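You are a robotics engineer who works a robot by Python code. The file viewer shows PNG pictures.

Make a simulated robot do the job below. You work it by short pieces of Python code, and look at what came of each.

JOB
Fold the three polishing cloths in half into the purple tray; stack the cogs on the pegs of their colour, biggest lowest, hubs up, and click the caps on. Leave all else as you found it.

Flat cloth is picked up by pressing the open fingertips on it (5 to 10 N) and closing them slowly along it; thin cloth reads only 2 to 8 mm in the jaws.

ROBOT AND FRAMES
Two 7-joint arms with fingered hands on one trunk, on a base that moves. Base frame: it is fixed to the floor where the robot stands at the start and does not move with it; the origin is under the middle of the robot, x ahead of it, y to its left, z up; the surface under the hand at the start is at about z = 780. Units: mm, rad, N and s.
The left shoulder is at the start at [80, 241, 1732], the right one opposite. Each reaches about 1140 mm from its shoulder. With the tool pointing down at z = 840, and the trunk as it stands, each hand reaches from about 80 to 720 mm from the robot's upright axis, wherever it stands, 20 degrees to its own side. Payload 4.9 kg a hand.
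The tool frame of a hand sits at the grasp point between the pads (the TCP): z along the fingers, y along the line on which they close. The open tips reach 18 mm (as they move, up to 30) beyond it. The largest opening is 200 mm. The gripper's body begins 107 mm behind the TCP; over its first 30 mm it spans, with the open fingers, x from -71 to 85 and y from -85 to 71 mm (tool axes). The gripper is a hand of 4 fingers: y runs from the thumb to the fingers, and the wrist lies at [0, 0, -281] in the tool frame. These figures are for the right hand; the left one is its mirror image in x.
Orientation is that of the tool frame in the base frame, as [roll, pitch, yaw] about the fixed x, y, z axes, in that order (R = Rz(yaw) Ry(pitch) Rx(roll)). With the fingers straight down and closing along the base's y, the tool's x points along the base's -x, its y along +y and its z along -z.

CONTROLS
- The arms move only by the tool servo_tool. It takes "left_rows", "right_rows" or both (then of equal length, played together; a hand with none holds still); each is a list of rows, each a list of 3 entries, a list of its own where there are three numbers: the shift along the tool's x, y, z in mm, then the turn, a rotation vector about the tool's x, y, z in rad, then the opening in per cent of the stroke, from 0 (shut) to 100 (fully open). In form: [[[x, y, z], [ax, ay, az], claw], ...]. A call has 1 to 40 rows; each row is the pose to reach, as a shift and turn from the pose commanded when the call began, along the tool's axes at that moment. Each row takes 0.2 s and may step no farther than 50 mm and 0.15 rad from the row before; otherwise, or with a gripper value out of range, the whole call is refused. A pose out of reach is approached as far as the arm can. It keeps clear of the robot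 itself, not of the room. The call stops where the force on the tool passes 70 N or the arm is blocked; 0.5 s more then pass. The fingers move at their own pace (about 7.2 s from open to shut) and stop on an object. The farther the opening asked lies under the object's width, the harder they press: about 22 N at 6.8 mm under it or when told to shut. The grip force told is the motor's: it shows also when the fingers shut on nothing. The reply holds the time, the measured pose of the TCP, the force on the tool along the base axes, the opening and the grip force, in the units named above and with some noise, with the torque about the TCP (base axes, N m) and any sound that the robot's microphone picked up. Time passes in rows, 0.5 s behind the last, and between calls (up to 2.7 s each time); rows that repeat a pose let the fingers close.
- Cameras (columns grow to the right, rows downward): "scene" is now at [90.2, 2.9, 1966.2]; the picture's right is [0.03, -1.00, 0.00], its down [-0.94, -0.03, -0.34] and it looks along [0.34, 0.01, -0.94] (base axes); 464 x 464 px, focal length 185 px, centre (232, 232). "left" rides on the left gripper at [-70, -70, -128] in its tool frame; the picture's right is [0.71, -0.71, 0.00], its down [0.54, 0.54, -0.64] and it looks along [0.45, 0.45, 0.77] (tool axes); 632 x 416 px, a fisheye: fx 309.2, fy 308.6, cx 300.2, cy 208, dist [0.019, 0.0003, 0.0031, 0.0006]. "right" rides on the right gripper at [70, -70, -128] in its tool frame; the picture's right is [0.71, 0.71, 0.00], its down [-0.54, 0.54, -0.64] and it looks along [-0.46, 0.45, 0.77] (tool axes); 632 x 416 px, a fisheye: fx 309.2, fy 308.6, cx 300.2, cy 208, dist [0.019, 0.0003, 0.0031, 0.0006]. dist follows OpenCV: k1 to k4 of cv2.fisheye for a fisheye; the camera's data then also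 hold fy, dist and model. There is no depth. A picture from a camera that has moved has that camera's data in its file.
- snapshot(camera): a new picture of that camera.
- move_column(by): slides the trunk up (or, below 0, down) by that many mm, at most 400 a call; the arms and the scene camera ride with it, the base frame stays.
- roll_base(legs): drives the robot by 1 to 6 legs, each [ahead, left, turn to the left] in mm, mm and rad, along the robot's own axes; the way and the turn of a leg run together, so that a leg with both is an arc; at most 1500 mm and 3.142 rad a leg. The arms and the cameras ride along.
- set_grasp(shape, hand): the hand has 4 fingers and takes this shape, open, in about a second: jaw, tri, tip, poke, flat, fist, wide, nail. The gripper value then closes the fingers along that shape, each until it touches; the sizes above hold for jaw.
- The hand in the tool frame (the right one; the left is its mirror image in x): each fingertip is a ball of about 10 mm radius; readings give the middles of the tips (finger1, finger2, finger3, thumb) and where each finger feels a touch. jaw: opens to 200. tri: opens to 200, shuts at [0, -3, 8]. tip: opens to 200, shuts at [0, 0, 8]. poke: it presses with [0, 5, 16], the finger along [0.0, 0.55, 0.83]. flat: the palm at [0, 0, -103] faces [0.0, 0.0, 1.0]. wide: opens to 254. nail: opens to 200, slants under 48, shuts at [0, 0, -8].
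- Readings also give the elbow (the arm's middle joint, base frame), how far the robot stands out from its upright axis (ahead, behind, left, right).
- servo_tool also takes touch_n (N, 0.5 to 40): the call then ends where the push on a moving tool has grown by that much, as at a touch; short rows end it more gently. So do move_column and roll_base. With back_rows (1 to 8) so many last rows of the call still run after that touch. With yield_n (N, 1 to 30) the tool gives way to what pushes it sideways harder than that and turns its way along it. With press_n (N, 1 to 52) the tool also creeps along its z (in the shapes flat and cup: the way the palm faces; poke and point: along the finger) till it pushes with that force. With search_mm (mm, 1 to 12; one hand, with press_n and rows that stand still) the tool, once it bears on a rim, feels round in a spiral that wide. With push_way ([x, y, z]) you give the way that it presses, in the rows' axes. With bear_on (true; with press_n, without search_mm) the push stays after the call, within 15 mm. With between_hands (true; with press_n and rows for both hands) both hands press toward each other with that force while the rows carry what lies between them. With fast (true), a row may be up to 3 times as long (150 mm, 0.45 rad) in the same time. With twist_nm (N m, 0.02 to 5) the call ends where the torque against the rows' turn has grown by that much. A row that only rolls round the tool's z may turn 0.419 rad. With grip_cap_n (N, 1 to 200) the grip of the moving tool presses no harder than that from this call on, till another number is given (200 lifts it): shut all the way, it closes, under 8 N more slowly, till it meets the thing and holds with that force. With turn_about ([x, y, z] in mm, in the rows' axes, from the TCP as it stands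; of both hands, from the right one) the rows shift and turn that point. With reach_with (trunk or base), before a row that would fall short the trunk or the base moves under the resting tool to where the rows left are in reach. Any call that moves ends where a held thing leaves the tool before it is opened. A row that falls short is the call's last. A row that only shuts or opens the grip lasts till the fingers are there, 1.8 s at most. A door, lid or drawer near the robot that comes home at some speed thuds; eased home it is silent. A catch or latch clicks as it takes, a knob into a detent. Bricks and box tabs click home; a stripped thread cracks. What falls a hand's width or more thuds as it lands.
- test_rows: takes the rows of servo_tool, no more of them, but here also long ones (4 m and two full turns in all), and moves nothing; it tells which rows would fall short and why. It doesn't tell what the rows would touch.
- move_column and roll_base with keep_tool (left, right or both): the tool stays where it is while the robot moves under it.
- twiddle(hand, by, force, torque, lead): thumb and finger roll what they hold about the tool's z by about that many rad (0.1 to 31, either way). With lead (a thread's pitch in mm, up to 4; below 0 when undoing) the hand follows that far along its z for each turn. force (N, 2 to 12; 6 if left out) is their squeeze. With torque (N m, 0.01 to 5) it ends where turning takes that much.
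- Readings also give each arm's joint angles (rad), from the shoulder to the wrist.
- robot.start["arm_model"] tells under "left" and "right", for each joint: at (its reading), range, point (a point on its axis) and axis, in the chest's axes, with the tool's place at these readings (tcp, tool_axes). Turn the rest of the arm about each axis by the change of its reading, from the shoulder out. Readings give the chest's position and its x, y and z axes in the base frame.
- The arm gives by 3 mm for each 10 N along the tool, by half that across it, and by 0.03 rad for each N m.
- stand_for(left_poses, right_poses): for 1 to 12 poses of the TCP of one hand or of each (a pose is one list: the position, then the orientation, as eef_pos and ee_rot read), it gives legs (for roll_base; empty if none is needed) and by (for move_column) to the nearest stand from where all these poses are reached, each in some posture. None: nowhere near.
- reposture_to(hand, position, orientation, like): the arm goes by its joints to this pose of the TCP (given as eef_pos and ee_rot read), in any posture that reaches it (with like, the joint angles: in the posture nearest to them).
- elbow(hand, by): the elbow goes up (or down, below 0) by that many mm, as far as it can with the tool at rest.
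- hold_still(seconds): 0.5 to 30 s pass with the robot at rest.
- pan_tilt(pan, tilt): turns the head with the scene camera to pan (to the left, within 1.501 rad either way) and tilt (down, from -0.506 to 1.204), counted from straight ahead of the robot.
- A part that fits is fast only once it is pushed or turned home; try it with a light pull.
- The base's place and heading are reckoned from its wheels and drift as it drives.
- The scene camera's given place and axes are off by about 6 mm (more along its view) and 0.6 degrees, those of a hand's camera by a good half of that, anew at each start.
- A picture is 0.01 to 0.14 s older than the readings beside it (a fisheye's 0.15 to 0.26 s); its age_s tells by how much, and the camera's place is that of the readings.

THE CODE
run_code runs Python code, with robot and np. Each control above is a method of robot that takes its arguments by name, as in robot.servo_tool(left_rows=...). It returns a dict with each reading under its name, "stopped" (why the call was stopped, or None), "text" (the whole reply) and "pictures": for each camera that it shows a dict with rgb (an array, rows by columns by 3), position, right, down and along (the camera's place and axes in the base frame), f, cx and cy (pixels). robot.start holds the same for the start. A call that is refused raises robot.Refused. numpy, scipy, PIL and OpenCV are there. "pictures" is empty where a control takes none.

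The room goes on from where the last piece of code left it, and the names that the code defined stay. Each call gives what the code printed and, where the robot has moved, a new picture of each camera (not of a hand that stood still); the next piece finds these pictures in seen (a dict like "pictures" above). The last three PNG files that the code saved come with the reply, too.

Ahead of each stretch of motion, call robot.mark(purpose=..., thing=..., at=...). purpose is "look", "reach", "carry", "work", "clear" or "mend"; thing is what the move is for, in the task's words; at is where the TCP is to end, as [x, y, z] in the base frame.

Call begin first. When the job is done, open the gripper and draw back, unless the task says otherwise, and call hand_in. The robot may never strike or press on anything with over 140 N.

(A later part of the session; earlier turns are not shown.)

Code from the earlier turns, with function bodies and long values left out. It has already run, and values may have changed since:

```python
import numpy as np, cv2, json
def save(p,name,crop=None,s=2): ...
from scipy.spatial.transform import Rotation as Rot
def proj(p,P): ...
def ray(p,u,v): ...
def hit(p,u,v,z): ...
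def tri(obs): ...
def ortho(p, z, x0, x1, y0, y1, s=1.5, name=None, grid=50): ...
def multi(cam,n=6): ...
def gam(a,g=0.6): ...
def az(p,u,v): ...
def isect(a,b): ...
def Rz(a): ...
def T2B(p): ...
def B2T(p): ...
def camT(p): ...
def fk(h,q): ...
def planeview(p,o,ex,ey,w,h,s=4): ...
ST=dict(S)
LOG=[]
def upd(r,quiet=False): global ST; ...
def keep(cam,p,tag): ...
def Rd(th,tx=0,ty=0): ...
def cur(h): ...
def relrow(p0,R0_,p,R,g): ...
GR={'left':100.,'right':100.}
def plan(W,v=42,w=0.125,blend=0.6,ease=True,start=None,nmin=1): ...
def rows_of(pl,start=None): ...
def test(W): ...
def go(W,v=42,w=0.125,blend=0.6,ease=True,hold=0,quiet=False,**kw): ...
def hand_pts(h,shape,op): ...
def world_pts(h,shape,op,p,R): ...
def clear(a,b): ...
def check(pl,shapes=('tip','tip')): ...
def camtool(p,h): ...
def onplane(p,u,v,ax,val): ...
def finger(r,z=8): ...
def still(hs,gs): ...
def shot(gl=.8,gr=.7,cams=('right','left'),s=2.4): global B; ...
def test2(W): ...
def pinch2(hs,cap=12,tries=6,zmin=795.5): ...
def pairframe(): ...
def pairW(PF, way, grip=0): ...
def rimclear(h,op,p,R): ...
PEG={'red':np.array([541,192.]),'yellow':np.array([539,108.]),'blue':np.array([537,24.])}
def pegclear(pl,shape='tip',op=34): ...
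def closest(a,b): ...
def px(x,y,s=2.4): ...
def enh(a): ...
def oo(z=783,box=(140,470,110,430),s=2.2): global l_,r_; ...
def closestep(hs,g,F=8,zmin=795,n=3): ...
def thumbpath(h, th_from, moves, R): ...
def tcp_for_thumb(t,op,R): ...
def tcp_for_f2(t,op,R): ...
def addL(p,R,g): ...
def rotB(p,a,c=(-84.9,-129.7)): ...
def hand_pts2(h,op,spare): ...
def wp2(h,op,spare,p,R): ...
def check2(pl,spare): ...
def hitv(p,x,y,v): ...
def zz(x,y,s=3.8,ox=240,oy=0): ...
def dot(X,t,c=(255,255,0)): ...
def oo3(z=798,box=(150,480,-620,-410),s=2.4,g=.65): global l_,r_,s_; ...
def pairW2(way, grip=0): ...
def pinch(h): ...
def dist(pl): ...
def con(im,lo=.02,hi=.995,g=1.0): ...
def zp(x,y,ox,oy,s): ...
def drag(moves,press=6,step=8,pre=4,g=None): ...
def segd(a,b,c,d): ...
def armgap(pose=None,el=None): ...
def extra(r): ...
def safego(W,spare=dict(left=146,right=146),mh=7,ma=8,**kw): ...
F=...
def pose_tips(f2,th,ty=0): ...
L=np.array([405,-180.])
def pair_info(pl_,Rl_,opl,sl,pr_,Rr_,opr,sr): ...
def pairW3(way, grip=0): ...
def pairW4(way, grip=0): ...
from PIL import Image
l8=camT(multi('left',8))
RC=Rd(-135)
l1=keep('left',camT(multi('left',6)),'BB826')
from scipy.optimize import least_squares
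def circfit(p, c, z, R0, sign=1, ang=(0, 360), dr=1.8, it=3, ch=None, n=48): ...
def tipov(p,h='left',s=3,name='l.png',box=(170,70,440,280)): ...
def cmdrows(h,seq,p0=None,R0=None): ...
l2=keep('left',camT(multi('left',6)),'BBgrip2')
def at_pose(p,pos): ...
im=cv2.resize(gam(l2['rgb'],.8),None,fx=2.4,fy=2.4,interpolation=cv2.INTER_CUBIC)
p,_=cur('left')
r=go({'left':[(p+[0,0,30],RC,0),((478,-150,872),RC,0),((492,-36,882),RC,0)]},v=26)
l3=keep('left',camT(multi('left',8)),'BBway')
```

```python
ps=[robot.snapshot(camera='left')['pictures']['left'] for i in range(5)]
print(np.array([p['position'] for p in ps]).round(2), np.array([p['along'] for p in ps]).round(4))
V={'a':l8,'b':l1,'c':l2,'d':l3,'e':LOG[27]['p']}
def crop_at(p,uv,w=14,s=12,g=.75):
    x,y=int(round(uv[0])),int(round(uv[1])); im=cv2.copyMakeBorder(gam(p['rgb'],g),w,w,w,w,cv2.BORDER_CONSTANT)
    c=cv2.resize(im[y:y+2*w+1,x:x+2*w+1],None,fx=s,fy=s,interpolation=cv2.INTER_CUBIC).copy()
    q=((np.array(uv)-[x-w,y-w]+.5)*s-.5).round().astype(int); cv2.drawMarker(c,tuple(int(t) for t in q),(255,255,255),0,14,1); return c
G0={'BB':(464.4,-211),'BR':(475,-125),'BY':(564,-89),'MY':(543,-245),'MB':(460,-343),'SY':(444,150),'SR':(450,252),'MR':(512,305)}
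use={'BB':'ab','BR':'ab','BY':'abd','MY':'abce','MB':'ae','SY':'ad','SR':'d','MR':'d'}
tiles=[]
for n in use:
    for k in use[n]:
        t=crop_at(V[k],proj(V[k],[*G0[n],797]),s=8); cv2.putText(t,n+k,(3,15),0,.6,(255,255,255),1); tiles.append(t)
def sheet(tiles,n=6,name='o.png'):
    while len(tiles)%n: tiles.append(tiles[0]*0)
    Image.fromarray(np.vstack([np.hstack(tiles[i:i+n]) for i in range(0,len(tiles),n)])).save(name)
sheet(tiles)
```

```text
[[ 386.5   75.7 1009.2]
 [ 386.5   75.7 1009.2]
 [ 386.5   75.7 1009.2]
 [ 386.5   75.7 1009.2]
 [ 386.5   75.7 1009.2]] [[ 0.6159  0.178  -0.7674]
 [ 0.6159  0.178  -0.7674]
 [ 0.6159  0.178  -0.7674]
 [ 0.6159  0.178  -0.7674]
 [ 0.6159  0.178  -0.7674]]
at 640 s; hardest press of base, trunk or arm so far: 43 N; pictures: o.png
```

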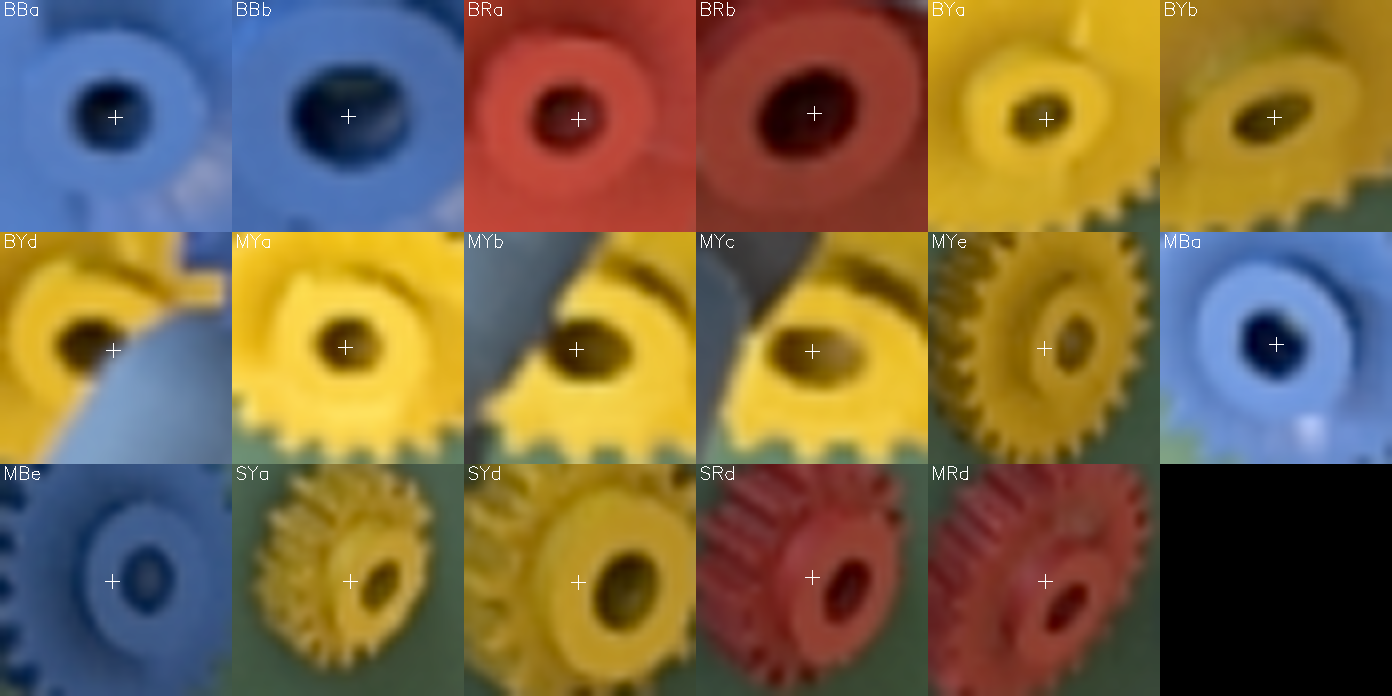

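```python
off={'BBa':(-.5,0),'BBb':(.4,.1),'BRa':(-1.25,.1),'BRb':(-.9,.1),'BYa':(-.9,-.4),'BYb':(-.25,0),'BYd':(-2.6,-.5),'MYa':(.5,-.25),'MYb':(1.6,.1),'MYc':(.6,.6),'MYe':(3.75,-.5),'MBa':(-.25,0),'MBe':(4.5,-.25),'SYa':(3.9,.6),'SYd':(6,1.1),'SRd':(4.5,1.75),'MRd':(2.75,3.4)}
OBS=[]
for nk,o in off.items():
    n,k=nk[:2],nk[2]; uv=proj(V[k],[*G0[n],797])+o
    OBS.append((n,k,uv))
tiles=[]
G1=[('Pb','b',(1401/2.4,659/2.4)),('Pb','c',(530+636/9,180+1058/9)),('Pb','d',(250+942/7,120+625/7)),('Pr','a',(1468/2.4,498/2.4)),('Pr','d',(1338/2.4,521/2.4)),
    ('C1','b',(1328/2.4,356/2.4)),('C1','c',(1382/2.4,401/2.4)),('C1','d',(710/2.4,160/2.4)),('C2','d',(1093/2.4,199/2.4))]
for n,k,uv in G1:
    t=crop_at(V[k],uv,w=14,s=12,g=.8 if n[0]=='P' else 2.0); cv2.putText(t,n+k,(3,15),0,.6,(255,255,0),1); tiles.append(t)
sheet(tiles,n=3)
```

```text
at 640 s; hardest press of base, trunk or arm so far: 43 N; pictures: o.png
```

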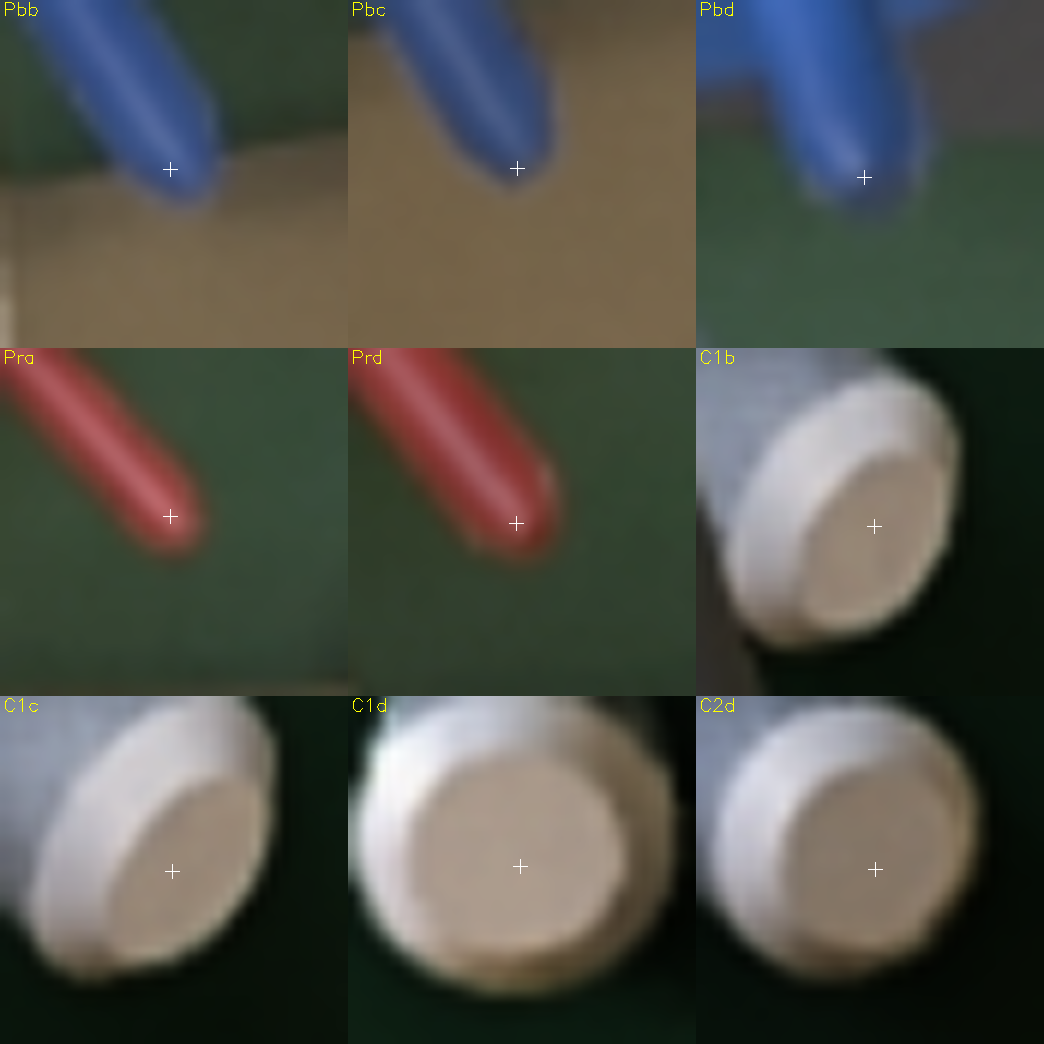

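```python
o2=[(1.3,1.5),(.3,0),(.4,.8),(.5,1),(.8,1),(.2,1.3),(1.15,.1),(-.25,-1.25),(-.1,-1)]
OBS=[o for o in OBS if o[0] in G0]+[(n,k,np.array(uv)+o) for (n,k,uv),o in zip(G1,o2)]
# tool frame from camera axes
_p=l3; _pT,_R=cur('left')
def camaxes(p): return np.array([p['right'],p['down'],p['along']]).T
CT_R=_R.T@camaxes(_p); CT_p=_R.T@(np.array(_p['position'])-_pT); print(CT_p,CT_R.round(3))
def toolof(p):
    R=camaxes(p)@np.linalg.inv(CT_R); return np.array(p['position'])-R@CT_p,R
def fix(p,x=None):
    x=CAL if x is None else x
    t,R=toolof(p); q=dict(p); A=R@Rot.from_rotvec(x[:3]).as_matrix()@CT_R
    q['position']=t+R@(CT_p+x[3:6]); q['right'],q['down'],q['along']=A.T; return q
cB=circfit(l2,(464.5,-211.8),797,4.5)[0]; uvB=proj(l2,[*cB,797])
names=list(G0)+['Pb','Pr','C1','C2']
X0={**{n:[*G0[n],795.5] for n in G0},'Pb':[535,24,850],'Pr':[539,193,850],'C1':[447,-40,803],'C2':[449,72,803]}
def res(x):
    P={n:x[6+3*i:9+3*i] for i,n in enumerate(names)}; F={k:fix(V[k],x) for k in V}; out=[]
    for n,k,uv in OBS: out+=list((proj(F[k],P[n])-uv)/(.35 if k!='e' else .8))
    out+=list(x[:3]/.006)+list(x[3:6]/2.5)
    for n in('BR','BY'): out.append((P[n][2]-P['BB'][2])/.4)
    out.append((P['MY'][2]-P['MB'][2])/.4); out.append((P['MR'][2]-P['MB'][2])/.4); out.append((P['SR'][2]-P['SY'][2])/.4)
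    out.append((P['C1'][2]-P['C2'][2])/.4); out.append((P['Pb'][2]-P['Pr'][2])/.4); out.append((P['BB'][2]-795.3)/1.5)
    t,R=toolof(l2); out+=list((proj(F['c'],t+R@[.1,1.5,t[2]-P['BB'][2]])-uvB)/1.0)
    return np.array(out)
s=least_squares(res,np.r_[np.zeros(6),np.concatenate([X0[n] for n in names])]); CAL=s.x[:6].copy()
print(np.degrees(CAL[:3]).round(2),CAL[3:].round(2),'rms',np.sqrt(np.mean(s.fun**2)))
PT={n:s.x[6+3*i:9+3*i] for i,n in enumerate(names)}
for n in names: print(n,PT[n].round(1))
print([(n+k,(s.fun[2*i:2*i+2]*.35).round(1).tolist()) for i,(n,k,uv) in enumerate(OBS)])
f3=fix(l3); ortho(f3,790,400,650,-150,430,s=2.6,name='o.png',grid=20)
```

```text
[ -69.62358693  -69.92793565 -128.03253477] [[ 0.708  0.542  0.453]
 [-0.707  0.542  0.455]
 [ 0.001 -0.643  0.766]]
[ 0.04  0.05 -0.02] [4.08 5.13 2.29] rms 0.65422211628343
BB [ 470.2 -211.5  796.1]
BR [ 480.9 -126.9  796. ]
BY [568.6 -91.2 796.3]
MY [ 547.7 -244.4  796.6]
MB [ 465.8 -342.6  796.7]
SY [449.2 153.1 798.6]
SR [456.  255.1 798.6]
MR [521.6 311.4 796.7]
Pb [531.8  20.6 850.1]
Pr [541.  190.8 850.2]
C1 [447.9 -40.  802.5]
C2 [452.1  73.6 802.5]
[('BBa', [0.4, -0.2]), ('BBb', [-0.3, 0.1]), ('BRa', [0.2, -0.3]), ('BRb', [-0.1, 0.2]), ('BYa', [0.1, -0.2]), ('BYb', [-0.3, 0.0]), ('BYd', [0.2, -0.0]), ('MYa', [0.2, -0.2]), ('MYb', [-0.6, 0.2]), ('MYc', [0.5, 0.0]), ('MYe', [-0.3, -0.2]), ('MBa', [0.0, 0.0]), ('MBe', [-0.2, -0.1]), ('SYa', [-0.1, 0.3]), ('SYd', [0.1, -0.2]), ('SRd', [-0.0, 0.0]), ('MRd', [0.0, 0.0]), ('Pbb', [0.0, 0.2]), ('Pbc', [0.1, -0.4]), ('Pbd', [-0.1, 0.2]), ('Pra', [-0.0, 0.4]), ('Prd', [0.0, -0.3]), ('C1b', [-0.2, 0.3]), ('C1c', [0.2, -0.3]), ('C1d', [-0.0, 0.0]), ('C2d', [0.0, 0.0])]
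at 640 s; hardest press of base, trunk or arm so far: 43 N; pictures: o.png
```

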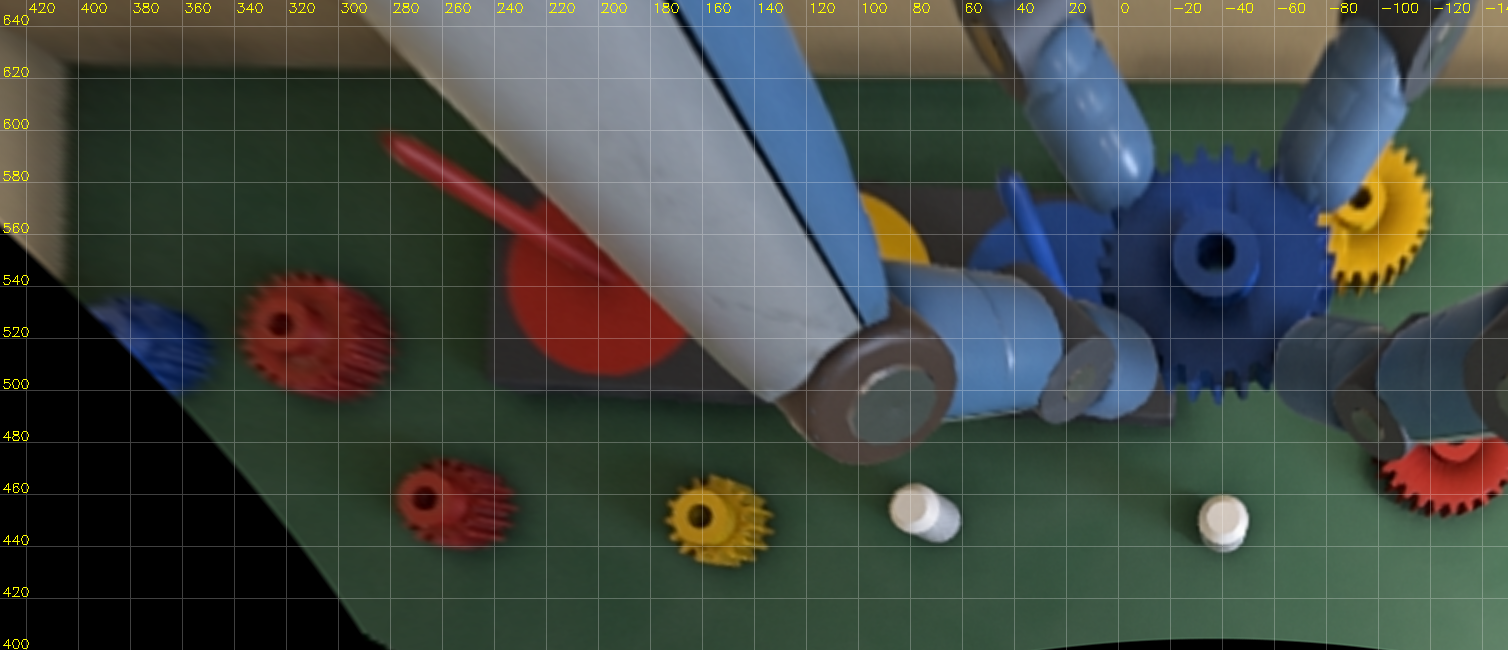

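```python
PEGS={'blue':PT['Pb'].copy(),'red':PT['Pr'].copy(),'yellow':(PT['Pb']+PT['Pr'])/2}
def held(p,zt,guess=(0,0),R0=4.5):
    f=fix(p); t,R=toolof(p); g=t+R@[*guess,zt]; c,Rr,e=circfit(f,g,g[2],R0,dr=2.5,it=4)
    return R.T@(np.array([*c,g[2]])-t),Rr,e
o,Rr,e=held(l3,4.4); print(o,Rr,e)
tc=np.array(ST['left_touch']); oc=np.array([(tc[0,0]+tc[2,0])/2,(tc[1,1]+tc[3,1])/2]); print(oc)
ob=np.array([*(0.7*o[:2]+0.3*oc),0]); tgt=PEGS['blue']-RC@ob; print(tgt)
r=go({'left':[((tgt[0],tgt[1],876),RC,0)]},v=22); extra(r); print(Rot.from_matrix(RC.T@cur('left')[1]).as_rotvec())
```

```text
[-0.04221186  1.0619971   4.39965182] 4.476169472513695 0.18358957898635156
[-0.1   1.35]
[530.98801989  21.46121432 850.14788714]
t=641.1 stopped=None
 left T[531.6  22.5 875.3] F[-0.8  0.5  1.1] open 47.3 grip 11.7
 right T[ 105.2 -479.2  975.3] F[ 1.3 -0.4 -1.5] open 28.2 grip 0.1
['left_touch: [[-26.4, -0.3, 10.2], [-0.9, 27.6, 10.5], [27.8, 0.1, 11.0], [0.4, -25.4, 10.6]]'] armgap 453
[-0.00559923 -0.00198153 -0.00660741]
at 641 s; hardest press of base, trunk or arm so far: 43 N; pictures: scene, left
```

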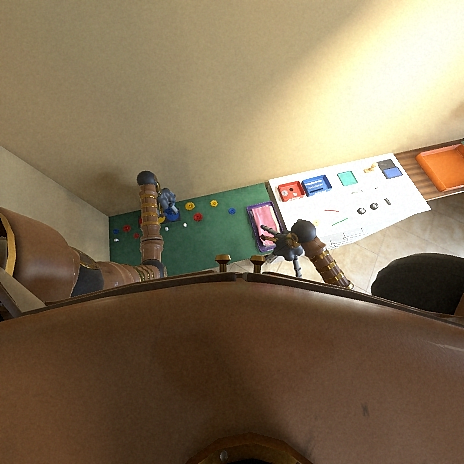

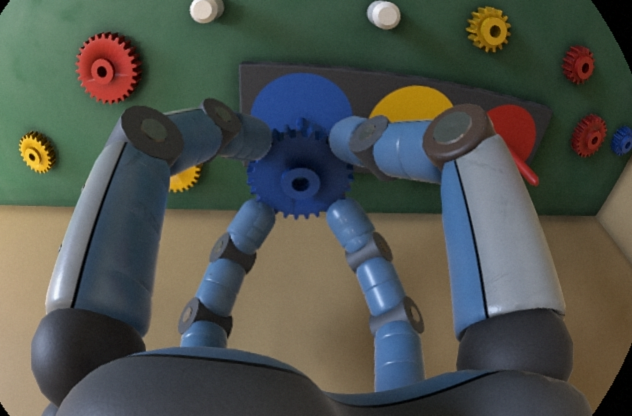

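```python
def look(tag,n=6):
    global L,F
    L=keep('left',camT(multi('left',n)),tag); F=fix(L); t,R=toolof(L)
    print('settled',t.round(2),Rot.from_matrix(RC.T@R).as_rotvec().round(4)); return t,R
t,R=look('overPb')
for z in (791,792,793,794):
    print(z,'blue',circfit(F,PEGS['blue'],z,37,sign=-1,ang=(100,260),dr=3,ch=(-.5,0,1)),'yel',circfit(F,PEGS['yellow'],z,37,sign=-1,ang=(130,250),dr=3,ch=(.5,.5,-.5)))
ortho(F,792.5,480,590,-30,240,s=5.5,name='o.png',grid=10)
save(gam(L['rgb'],.6),'l.png',(250,80,350,220),8)
```

```text
settled [531.54  22.5  875.25] [-0.0047 -0.0019 -0.0074]
791 blue (array([532.98119744,  22.25238308]), np.float64(37.68140182248597), np.float64(0.07568325874990402)) yel (array([537.80293195, 108.48872574]), np.float64(38.02018950271298), np.float64(0.07282831949716462))
792 blue (array([532.53204703,  22.25087953]), np.float64(37.5010453079516), np.float64(0.07646113860133705)) yel (array([537.34481097, 108.07969123]), np.float64(37.85077913500962), np.float64(0.07092154823735418))
793 blue (array([532.08866589,  22.24702317]), np.float64(37.32412138295401), np.float64(0.07444014265701769)) yel (array([536.88393581, 107.6796263 ]), np.float64(37.675600134585586), np.float64(0.06865758725118977))
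794 blue (array([531.6426109 ,  22.24884979]), np.float64(37.14504289209083), np.float64(0.07445137201246457)) yel (array([536.40324879, 107.25427189]), np.float64(37.48350292796142), np.float64(0.07008797899190233))
at 641 s; hardest press of base, trunk or arm so far: 43 N; pictures: o.png, l.png
```

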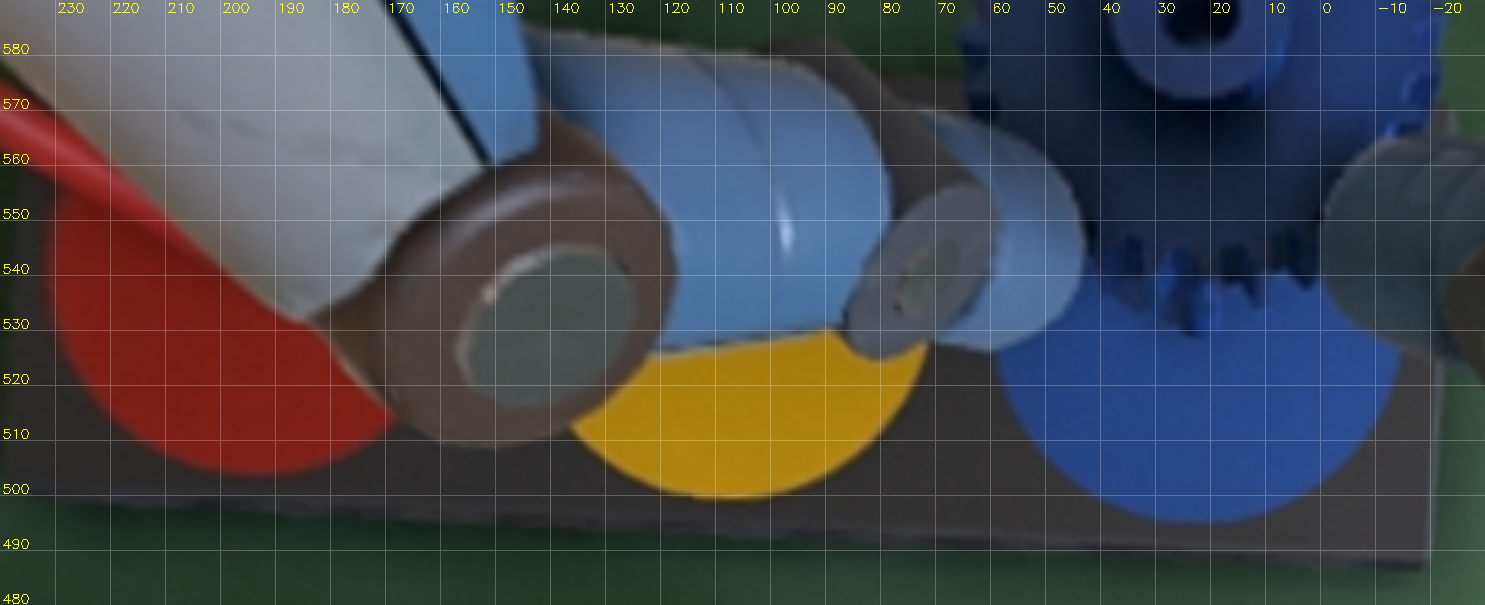

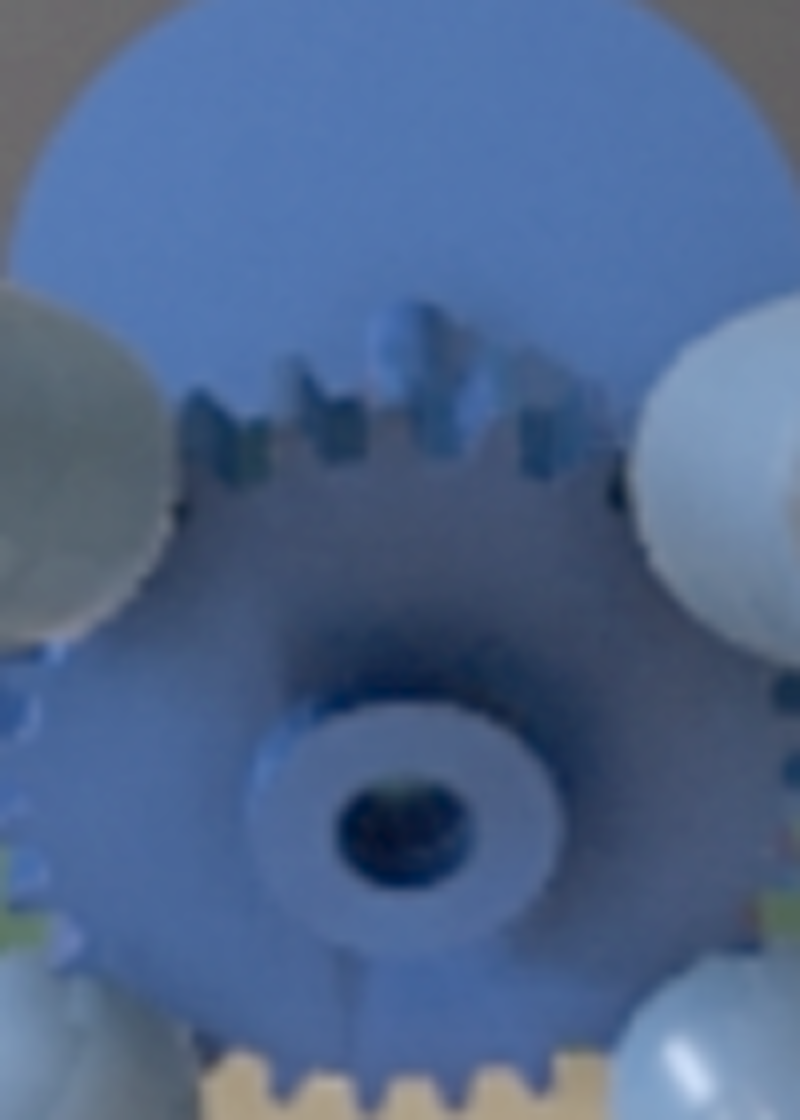

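```python
p,R=cur('left')
r=go({'left':[((p[0]-.2,p[1]+.5,866),R,0),((p[0]-.2,p[1]+.5,809),R,0)]},v=5,blend=0,touch_n=7); extra(r); print(r['text'][:300])
t,R=look('seatBB'); save(gam(L['rgb'],.7),'l.png',(200,80,420,260),6)
```

```text
t=645.1 stopped=stopped in row 15 (left hand): the force on the tool changed by as much as was asked; the commanded pose now lies on the row's line, as far along as the tool got
 left T[531.7  22.4 812.4] F[-0.7  0.   4. ] open 47.6 grip 12.1
 right T[ 105.2 -479.4  975.2] F[ 1.3 -0.5 -1.5] open 28.2 grip 0.1
['left_touch: [[-27.3, 0.2, 9.3], [-0.4, 28.7, 9.3], [27.5, 0.3, 10.4], [-0.4, -26.2, 10.4]]'] armgap 455
time_s: 645.1
left_eef_pos: [503.9, 171.0, 812.4]
left_ee_rot: [3.138, 0.0, 1.079]
left_ft_force: [-0.7, -0.2, 4.0]
left_ft_torque: [0.02, 0.17, -0.03]
left_opening: 47.6
left_gripper_force: 12.1
left_shape: jaw
left_fingertips: [[-34.2, 0.2, 8.4], [-0.3, 35.6, 8.6], [33.8, -0.2, 8.2], [0.4, -32.6, 
settled [531.52  22.55 812.31] [-0.0018  0.0003 -0.0087]
at 645 s; hardest press of base, trunk or arm so far: 43 N; pictures: scene, left, l.png
```

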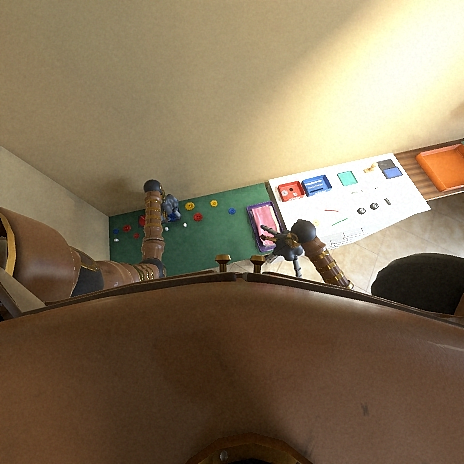

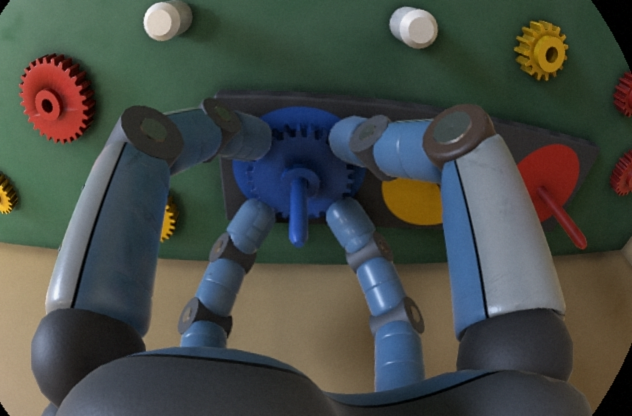

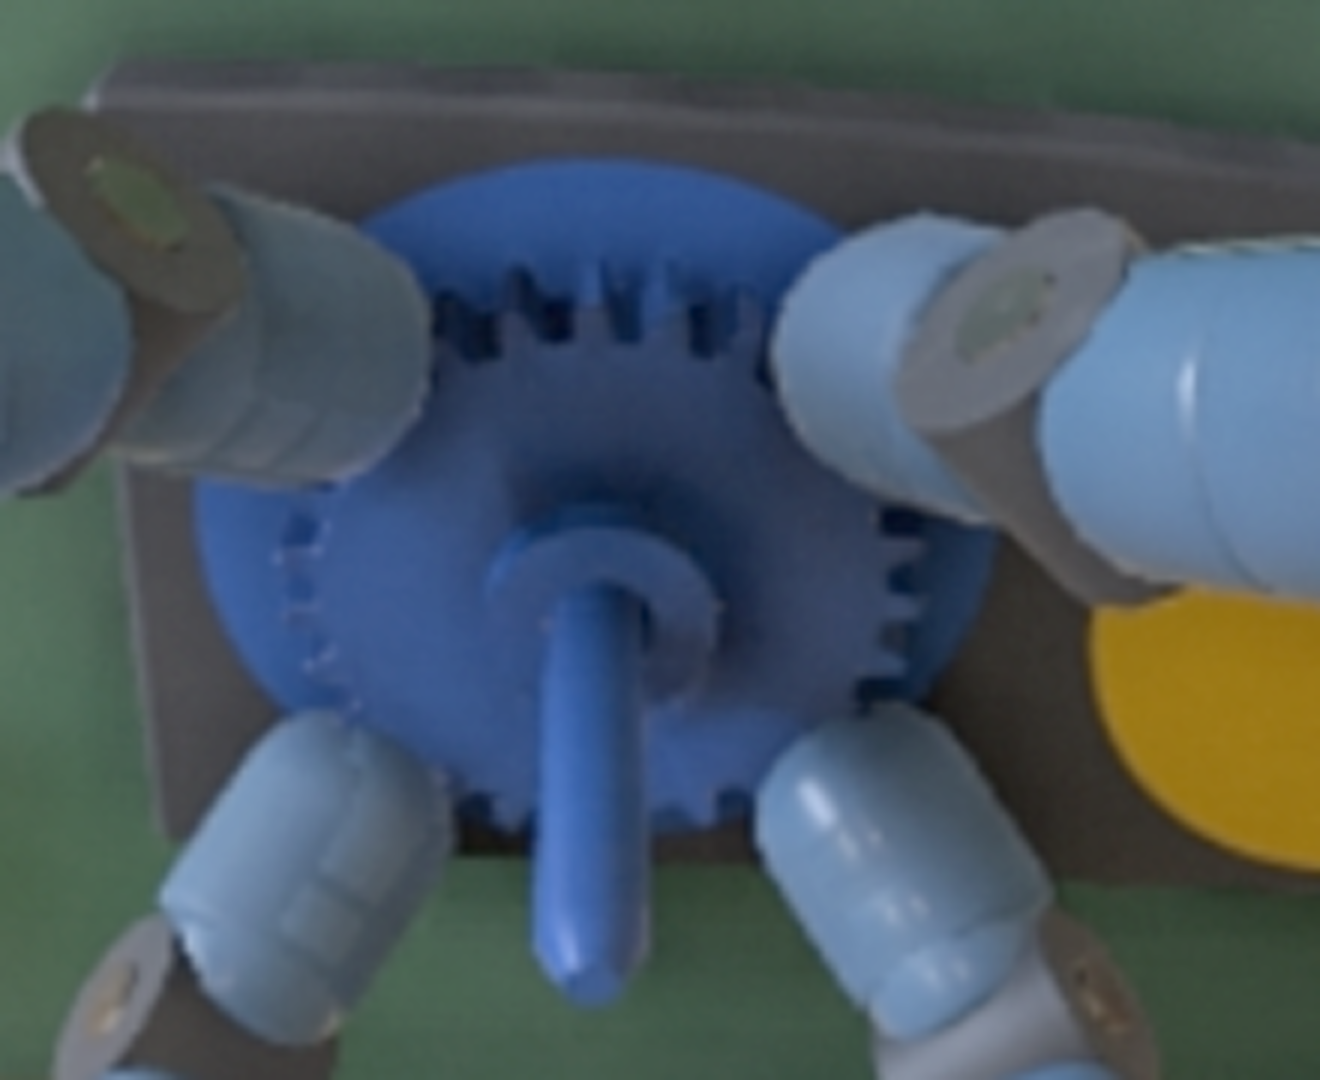

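```python
def seq_rows(seq,h='left'):
    p,R=cur(h); return [relrow(p,R,q,Rq,g) for q,Rq,g in seq]
def path(way,v=30,start=None,w=0.1,blend=.6,ease=True):
    return plan({'left':way},v=v,w=w,blend=blend,ease=ease,start=None if start is None else {'left':start})['left']
def sync(h='left'):
    pass
def reach_cog(name,xy,g_rel,g,zup,zfin=799.8,R1=None,via=None,nrel=2,run=True):
    p,R=cur('left'); R1=RC if R1 is None else R1; xy=np.array(xy[:2],float)
    robot.mark(purpose='reach',thing=name,at=T2B(np.array([*xy,zfin])).tolist())
    way=[(np.r_[p[:2],zup],R,g_rel)]+(via or [])+[(np.r_[xy,max(zup-25,845)],R1,g),(np.r_[xy,zfin+12],R1,g)]
    seq=[(p+[0,0,.3*k],R,g_rel) for k in range(nrel)]+path(way,v=30,blend=.45)
    seq+=[(np.r_[xy,zfin+d],R1,g) for d in (6,2.2,.5,0,0)]
    if not run: return seq
    r=upd(robot.servo_tool(left_rows=seq_rows(seq))); GR['left']=g
    print(len(seq),'rows; mean F',r.get('left_mean force'),'touch',r.get('left_touch'),'tips',r['left_fingertips']); return r
seq=reach_cog('big red cog',PT['BR'],35,35,878,run=False); print(np.array([s[0] for s in seq]).round()); print(pegclear({'left':seq},'jaw',70))
```

```text
[[ 532.   22.  812.]
 [ 532.   22.  813.]
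 [ 532.   22.  828.]
 [ 532.   22.  855.]
 [ 529.   15.  873.]
 [ 521.   -7.  873.]
 [ 513.  -33.  869.]
 [ 504.  -59.  864.]
 [ 495.  -84.  860.]
 [ 487. -110.  855.]
 [ 482. -125.  842.]
 [ 481. -127.  821.]
 [ 481. -127.  812.]
 [ 481. -127.  806.]
 [ 481. -127.  802.]
 [ 481. -127.  800.]
 [ 481. -127.  800.]
 [ 481. -127.  800.]]
6.680542165499574
at 645 s; hardest press of base, trunk or arm so far: 43 N; pictures: none, as the robot has not moved
```

```python
PEGS['blue'][:2]=(532.3,21.8); PEGS['yellow'][:2]=(536.9,107.0); PEGS['red'][:2]=(541.5,192.2)
PEG={k:v[:2] for k,v in PEGS.items()}
r=reach_cog('big red cog',PT['BR']+[0,.7,0],35,35,880)
t,R=look('atBR'); print(circfit(F,PT['BR'],796,4.5,dr=2.5)); save(gam(L['rgb'],.8),'l.png',None,2.4)
```

```text
t=649.7 stopped=None
 left T[ 480.  -126.7  799.5] F[-0.   0.2  3.6] open 70.7 grip 0.1
 right T[ 104.9 -479.8  975.1] F[ 1.3 -0.4 -1.5] open 28.2 grip 0.2
18 rows; mean F None touch [[-42.6, -0.1, 19.1], [0.1, 43.1, 19.3], None, None] tips [[-44.8, 0.4, 8.1], [0.6, 43.7, 7.4], [45.3, -0.4, 8.1], [-0.2, -43.8, 8.2]]
settled [ 479.8  -126.59  799.4 ] [ 0.0017 -0.0006  0.0068]
(array([ 481.13546966, -127.23750739]), np.float64(4.516542137743055), np.float64(0.08550624256282194))
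at 650 s; hardest press of base, trunk or arm so far: 43 N; pictures: scene, left, l.png
```

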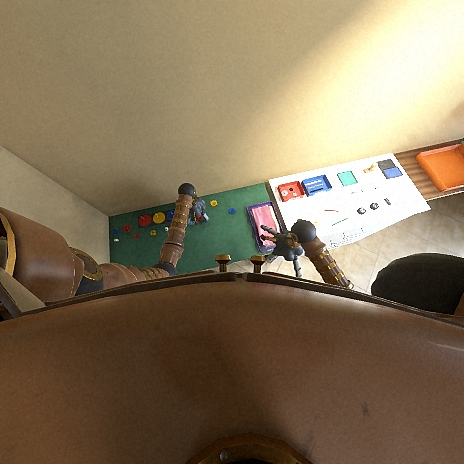

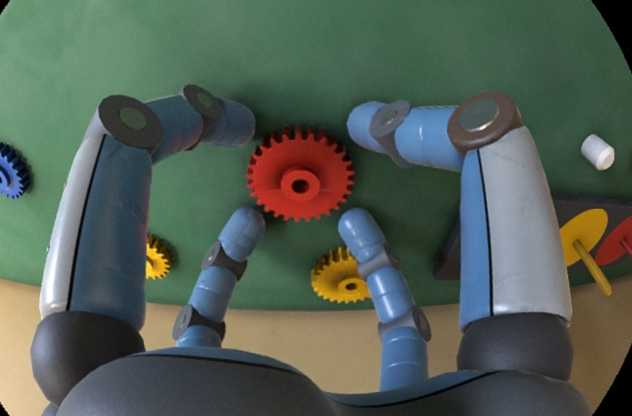

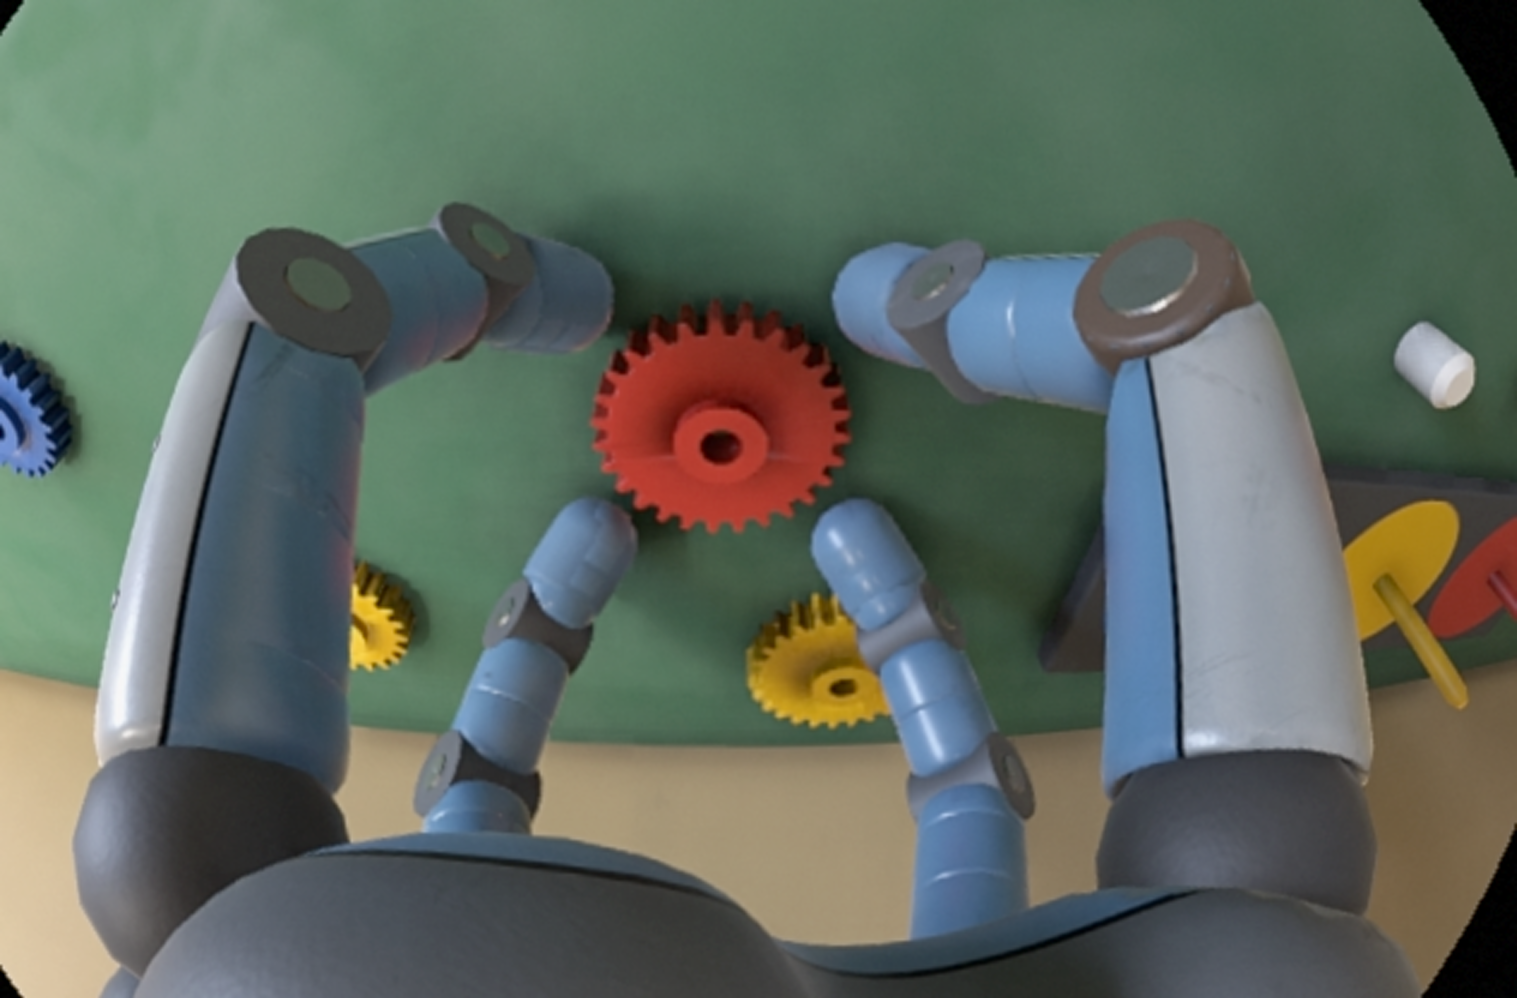

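```python
def close_on(dz=-0.6,n=6,cap=12):
    r=upd(robot.servo_tool(left_rows=[[[0,0,dz],[0,0,0],0.0]]*n,grip_cap_n=cap)); GR['left']=0
    print('tips',r['left_fingertips'],'touch',r.get('left_touch'),r.get('left_mean force')); return r
def good_hold(r,rmin,rmax):
    tc=r.get('left_touch')
    if not tc or any(x is None for x in tc): return False
    tc=np.array(tc); rr=np.hypot(tc[:,0],tc[:,1]).mean()
    return rmin<rr<rmax and tc[:,2].mean()<12 and r['left_gripper_force']>9
def carry_to(name,col,zt,via,zh=876,v=30):
    t,R=look('held'); o,Rr,e=held(L,zt); tc=np.array([x if x is not None else [np.nan]*3 for x in ST['left_touch']])
    oc=np.array([(tc[0,0]+tc[2,0])/2,(tc[1,1]+tc[3,1])/2]); print('bore',o.round(2),round(Rr,2),round(e,2),'touch centre',oc)
    tgt=PEGS[col]-RC@np.r_[o[:2],0]
    robot.mark(purpose='carry',thing=name,at=T2B(np.array([*tgt[:2],815.])).tolist())
    p,_=cur('left'); seq=path([(p+[0,0,30],RC,0)]+[(np.array(q,float),RC,0) for q in via]+[((tgt[0],tgt[1],zh+3),RC,0)],v=v)
    seq+=[(np.r_[tgt[:2],zh],RC,0)]*2
    r=upd(robot.servo_tool(left_rows=seq_rows(seq))); print('touch',r.get('left_touch'),'elbow',B2T(r['left_elbow']).round(),'target',tgt.round(1)); return r
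r=close_on()
if good_hold(r,25,30):
    r=carry_to('big red cog onto red peg','red',4.0,[(484,-60,878),(500,120,888)])
    t,R=look('overPr'); o,Rr,e=held(L,4.4); print('bore T',(t+R@o).round(2),Rr,e)
    print('disc',circfit(F,PEGS['red'],793,37.3,sign=-1,ang=(100,260),dr=4,ch=(1,-.5,-.5)))
    save(gam(L['rgb'],.7),'l.png',None,2.4)
```

```text
t=652.1 stopped=None
 left T[ 479.8 -126.2  799.9] F[0.8 0.2 1.4] open 52.7 grip 11.5
 right T[ 105.  -479.8  975.1] F[ 1.3 -0.5 -1.6] open 28.2 grip 0.0
tips [[-33.1, -0.4, 7.5], [0.1, 35.2, 7.3], [35.5, -0.8, 6.7], [-0.5, -33.7, 6.9]] touch [[-27.3, 0.5, 8.7], [1.3, 28.2, 9.2], [28.9, -1.8, 8.8], [-1.9, -26.6, 10.2]] [0.65, 0.36, 1.41]
settled [ 479.51 -126.19  799.83] [ 0.0041 -0.0008  0.0072]
bore [0.93 0.79 4.  ] 4.57 0.09 touch centre [0.8 0.8]
t=655.5 stopped=None
 left T[539.6 193.2 874.5] F[0.5 0.7 0.7] open 52.0 grip 12.2
 right T[ 105.2 -478.9  975.3] F[ 1.2 -0.5 -1.5] open 28.2 grip 0.1
touch [[-26.6, 0.2, 8.3], [2.3, 28.7, 9.6], [28.9, -1.0, 10.3], [-1.0, -26.9, 10.0]] elbow [ 133.   95. 1171.] target [540.3 192.1 850.2]
settled [539.5  193.25 874.26] [-0.0023  0.0019 -0.0013]
bore T [541.03 193.14 869.86] 4.55694258364529 0.13558343150030835
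disc (array([540.50476513, 190.66729338]), np.float64(37.168959888505455), np.float64(0.08122167767326345))
at 656 s; hardest press of base, trunk or arm so far: 43 N; pictures: scene, left, l.png
```

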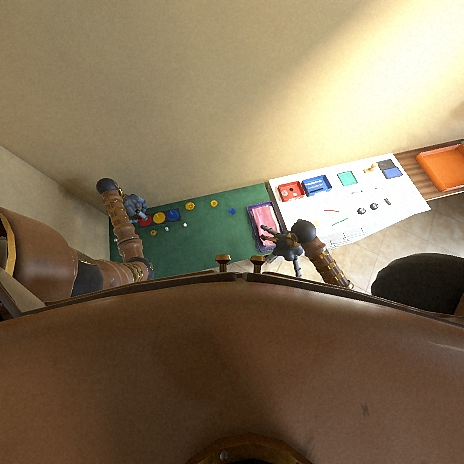

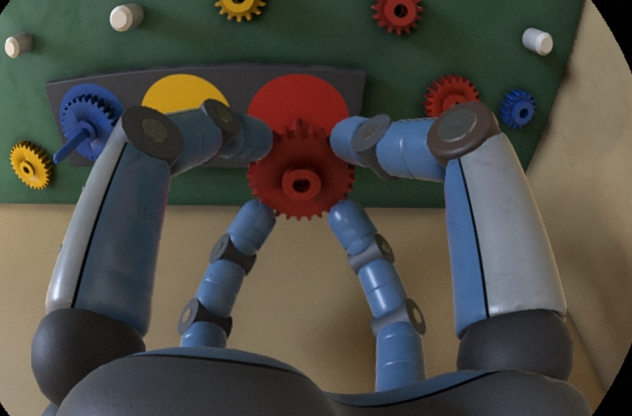

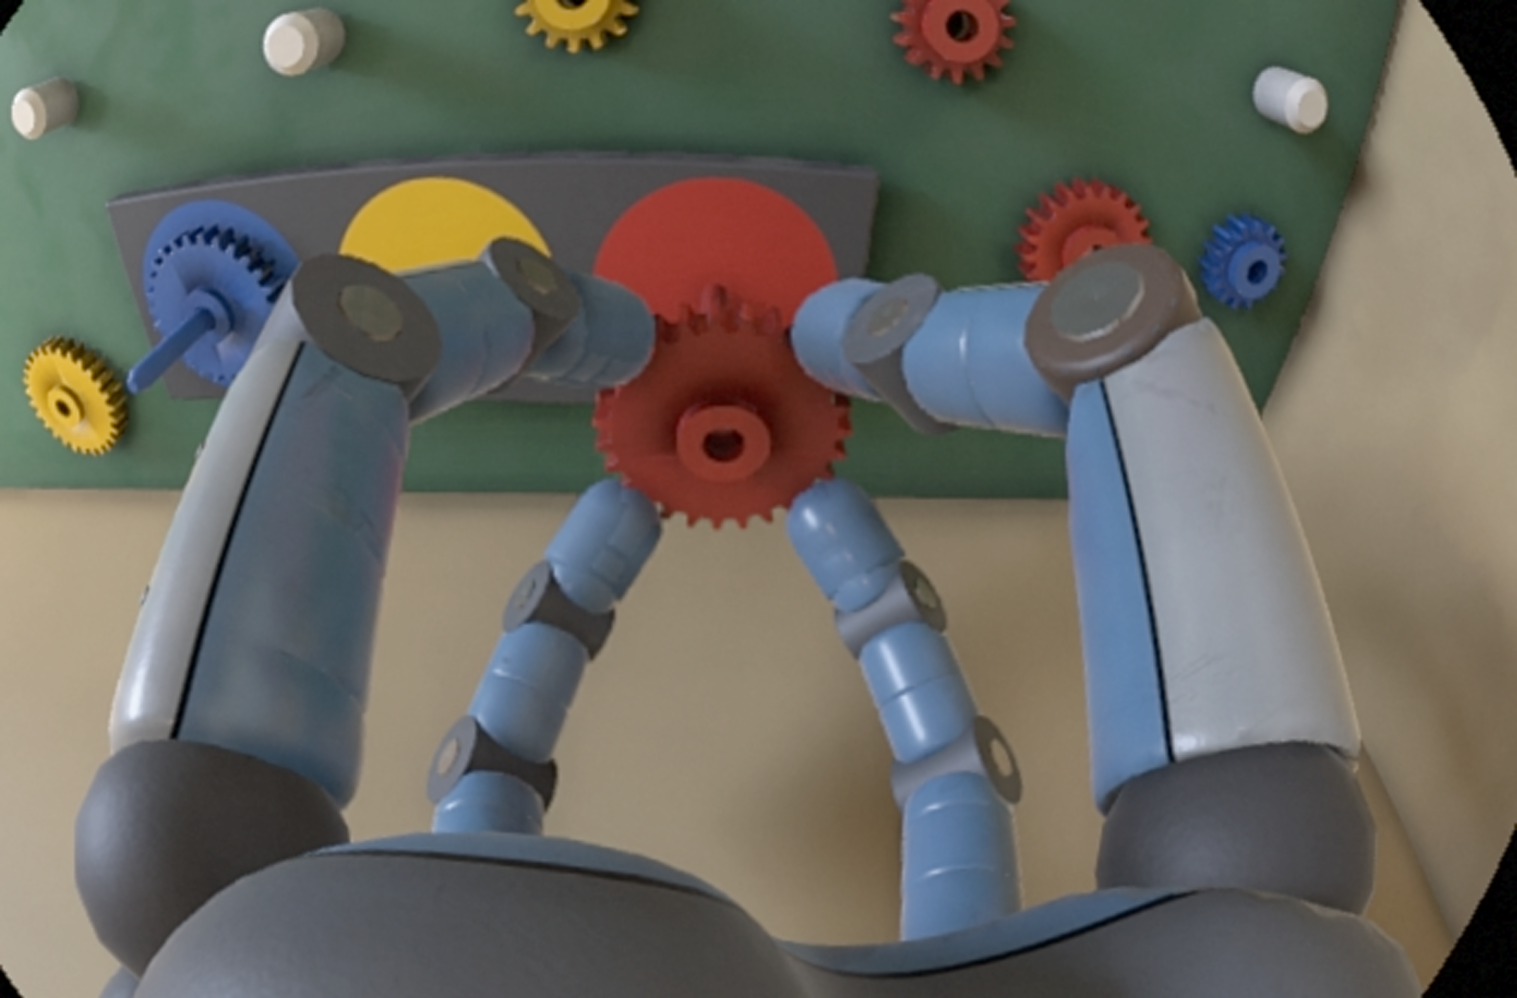

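```python
def seat(d,zend,touch=7,v=5):
    p,R=cur('left'); d=np.array([d[0],d[1],0.])
    n=int(np.ceil((p[2]-2-zend)/v))
    seq=[(p+d+[0,0,-.5],R,0),(p+d+[0,0,-2],R,0)]+[(np.r_[p[:2]+d[:2],z],R,0) for z in np.linspace(p[2]-2,zend,n+1)[1:]]
    r=upd(robot.servo_tool(left_rows=seq_rows(seq),touch_n=touch)); extra(r); return r
r=seat((-.5,-2.3),809.5)
t,R=look('seatBR'); save(gam(L['rgb'],.7),'l.png',None,2.4)
```

```text
t=658.8 stopped=None
 left T[539.5 190.9 811.6] F[-0.1  1.   6. ] open 51.7 grip 12.1
 right T[ 105.2 -478.9  975.4] F[ 1.3 -0.5 -1.5] open 28.2 grip 0.0
['left_touch: [[-26.2, 0.7, 8.7], [1.0, 28.8, 9.7], [28.9, -0.6, 9.9], [-1.2, -26.8, 9.2]]'] armgap 497
settled [539.48 190.82 811.48] [-0.0016  0.0028 -0.0016]
at 659 s; hardest press of base, trunk or arm so far: 43 N; pictures: scene, left, l.png
```

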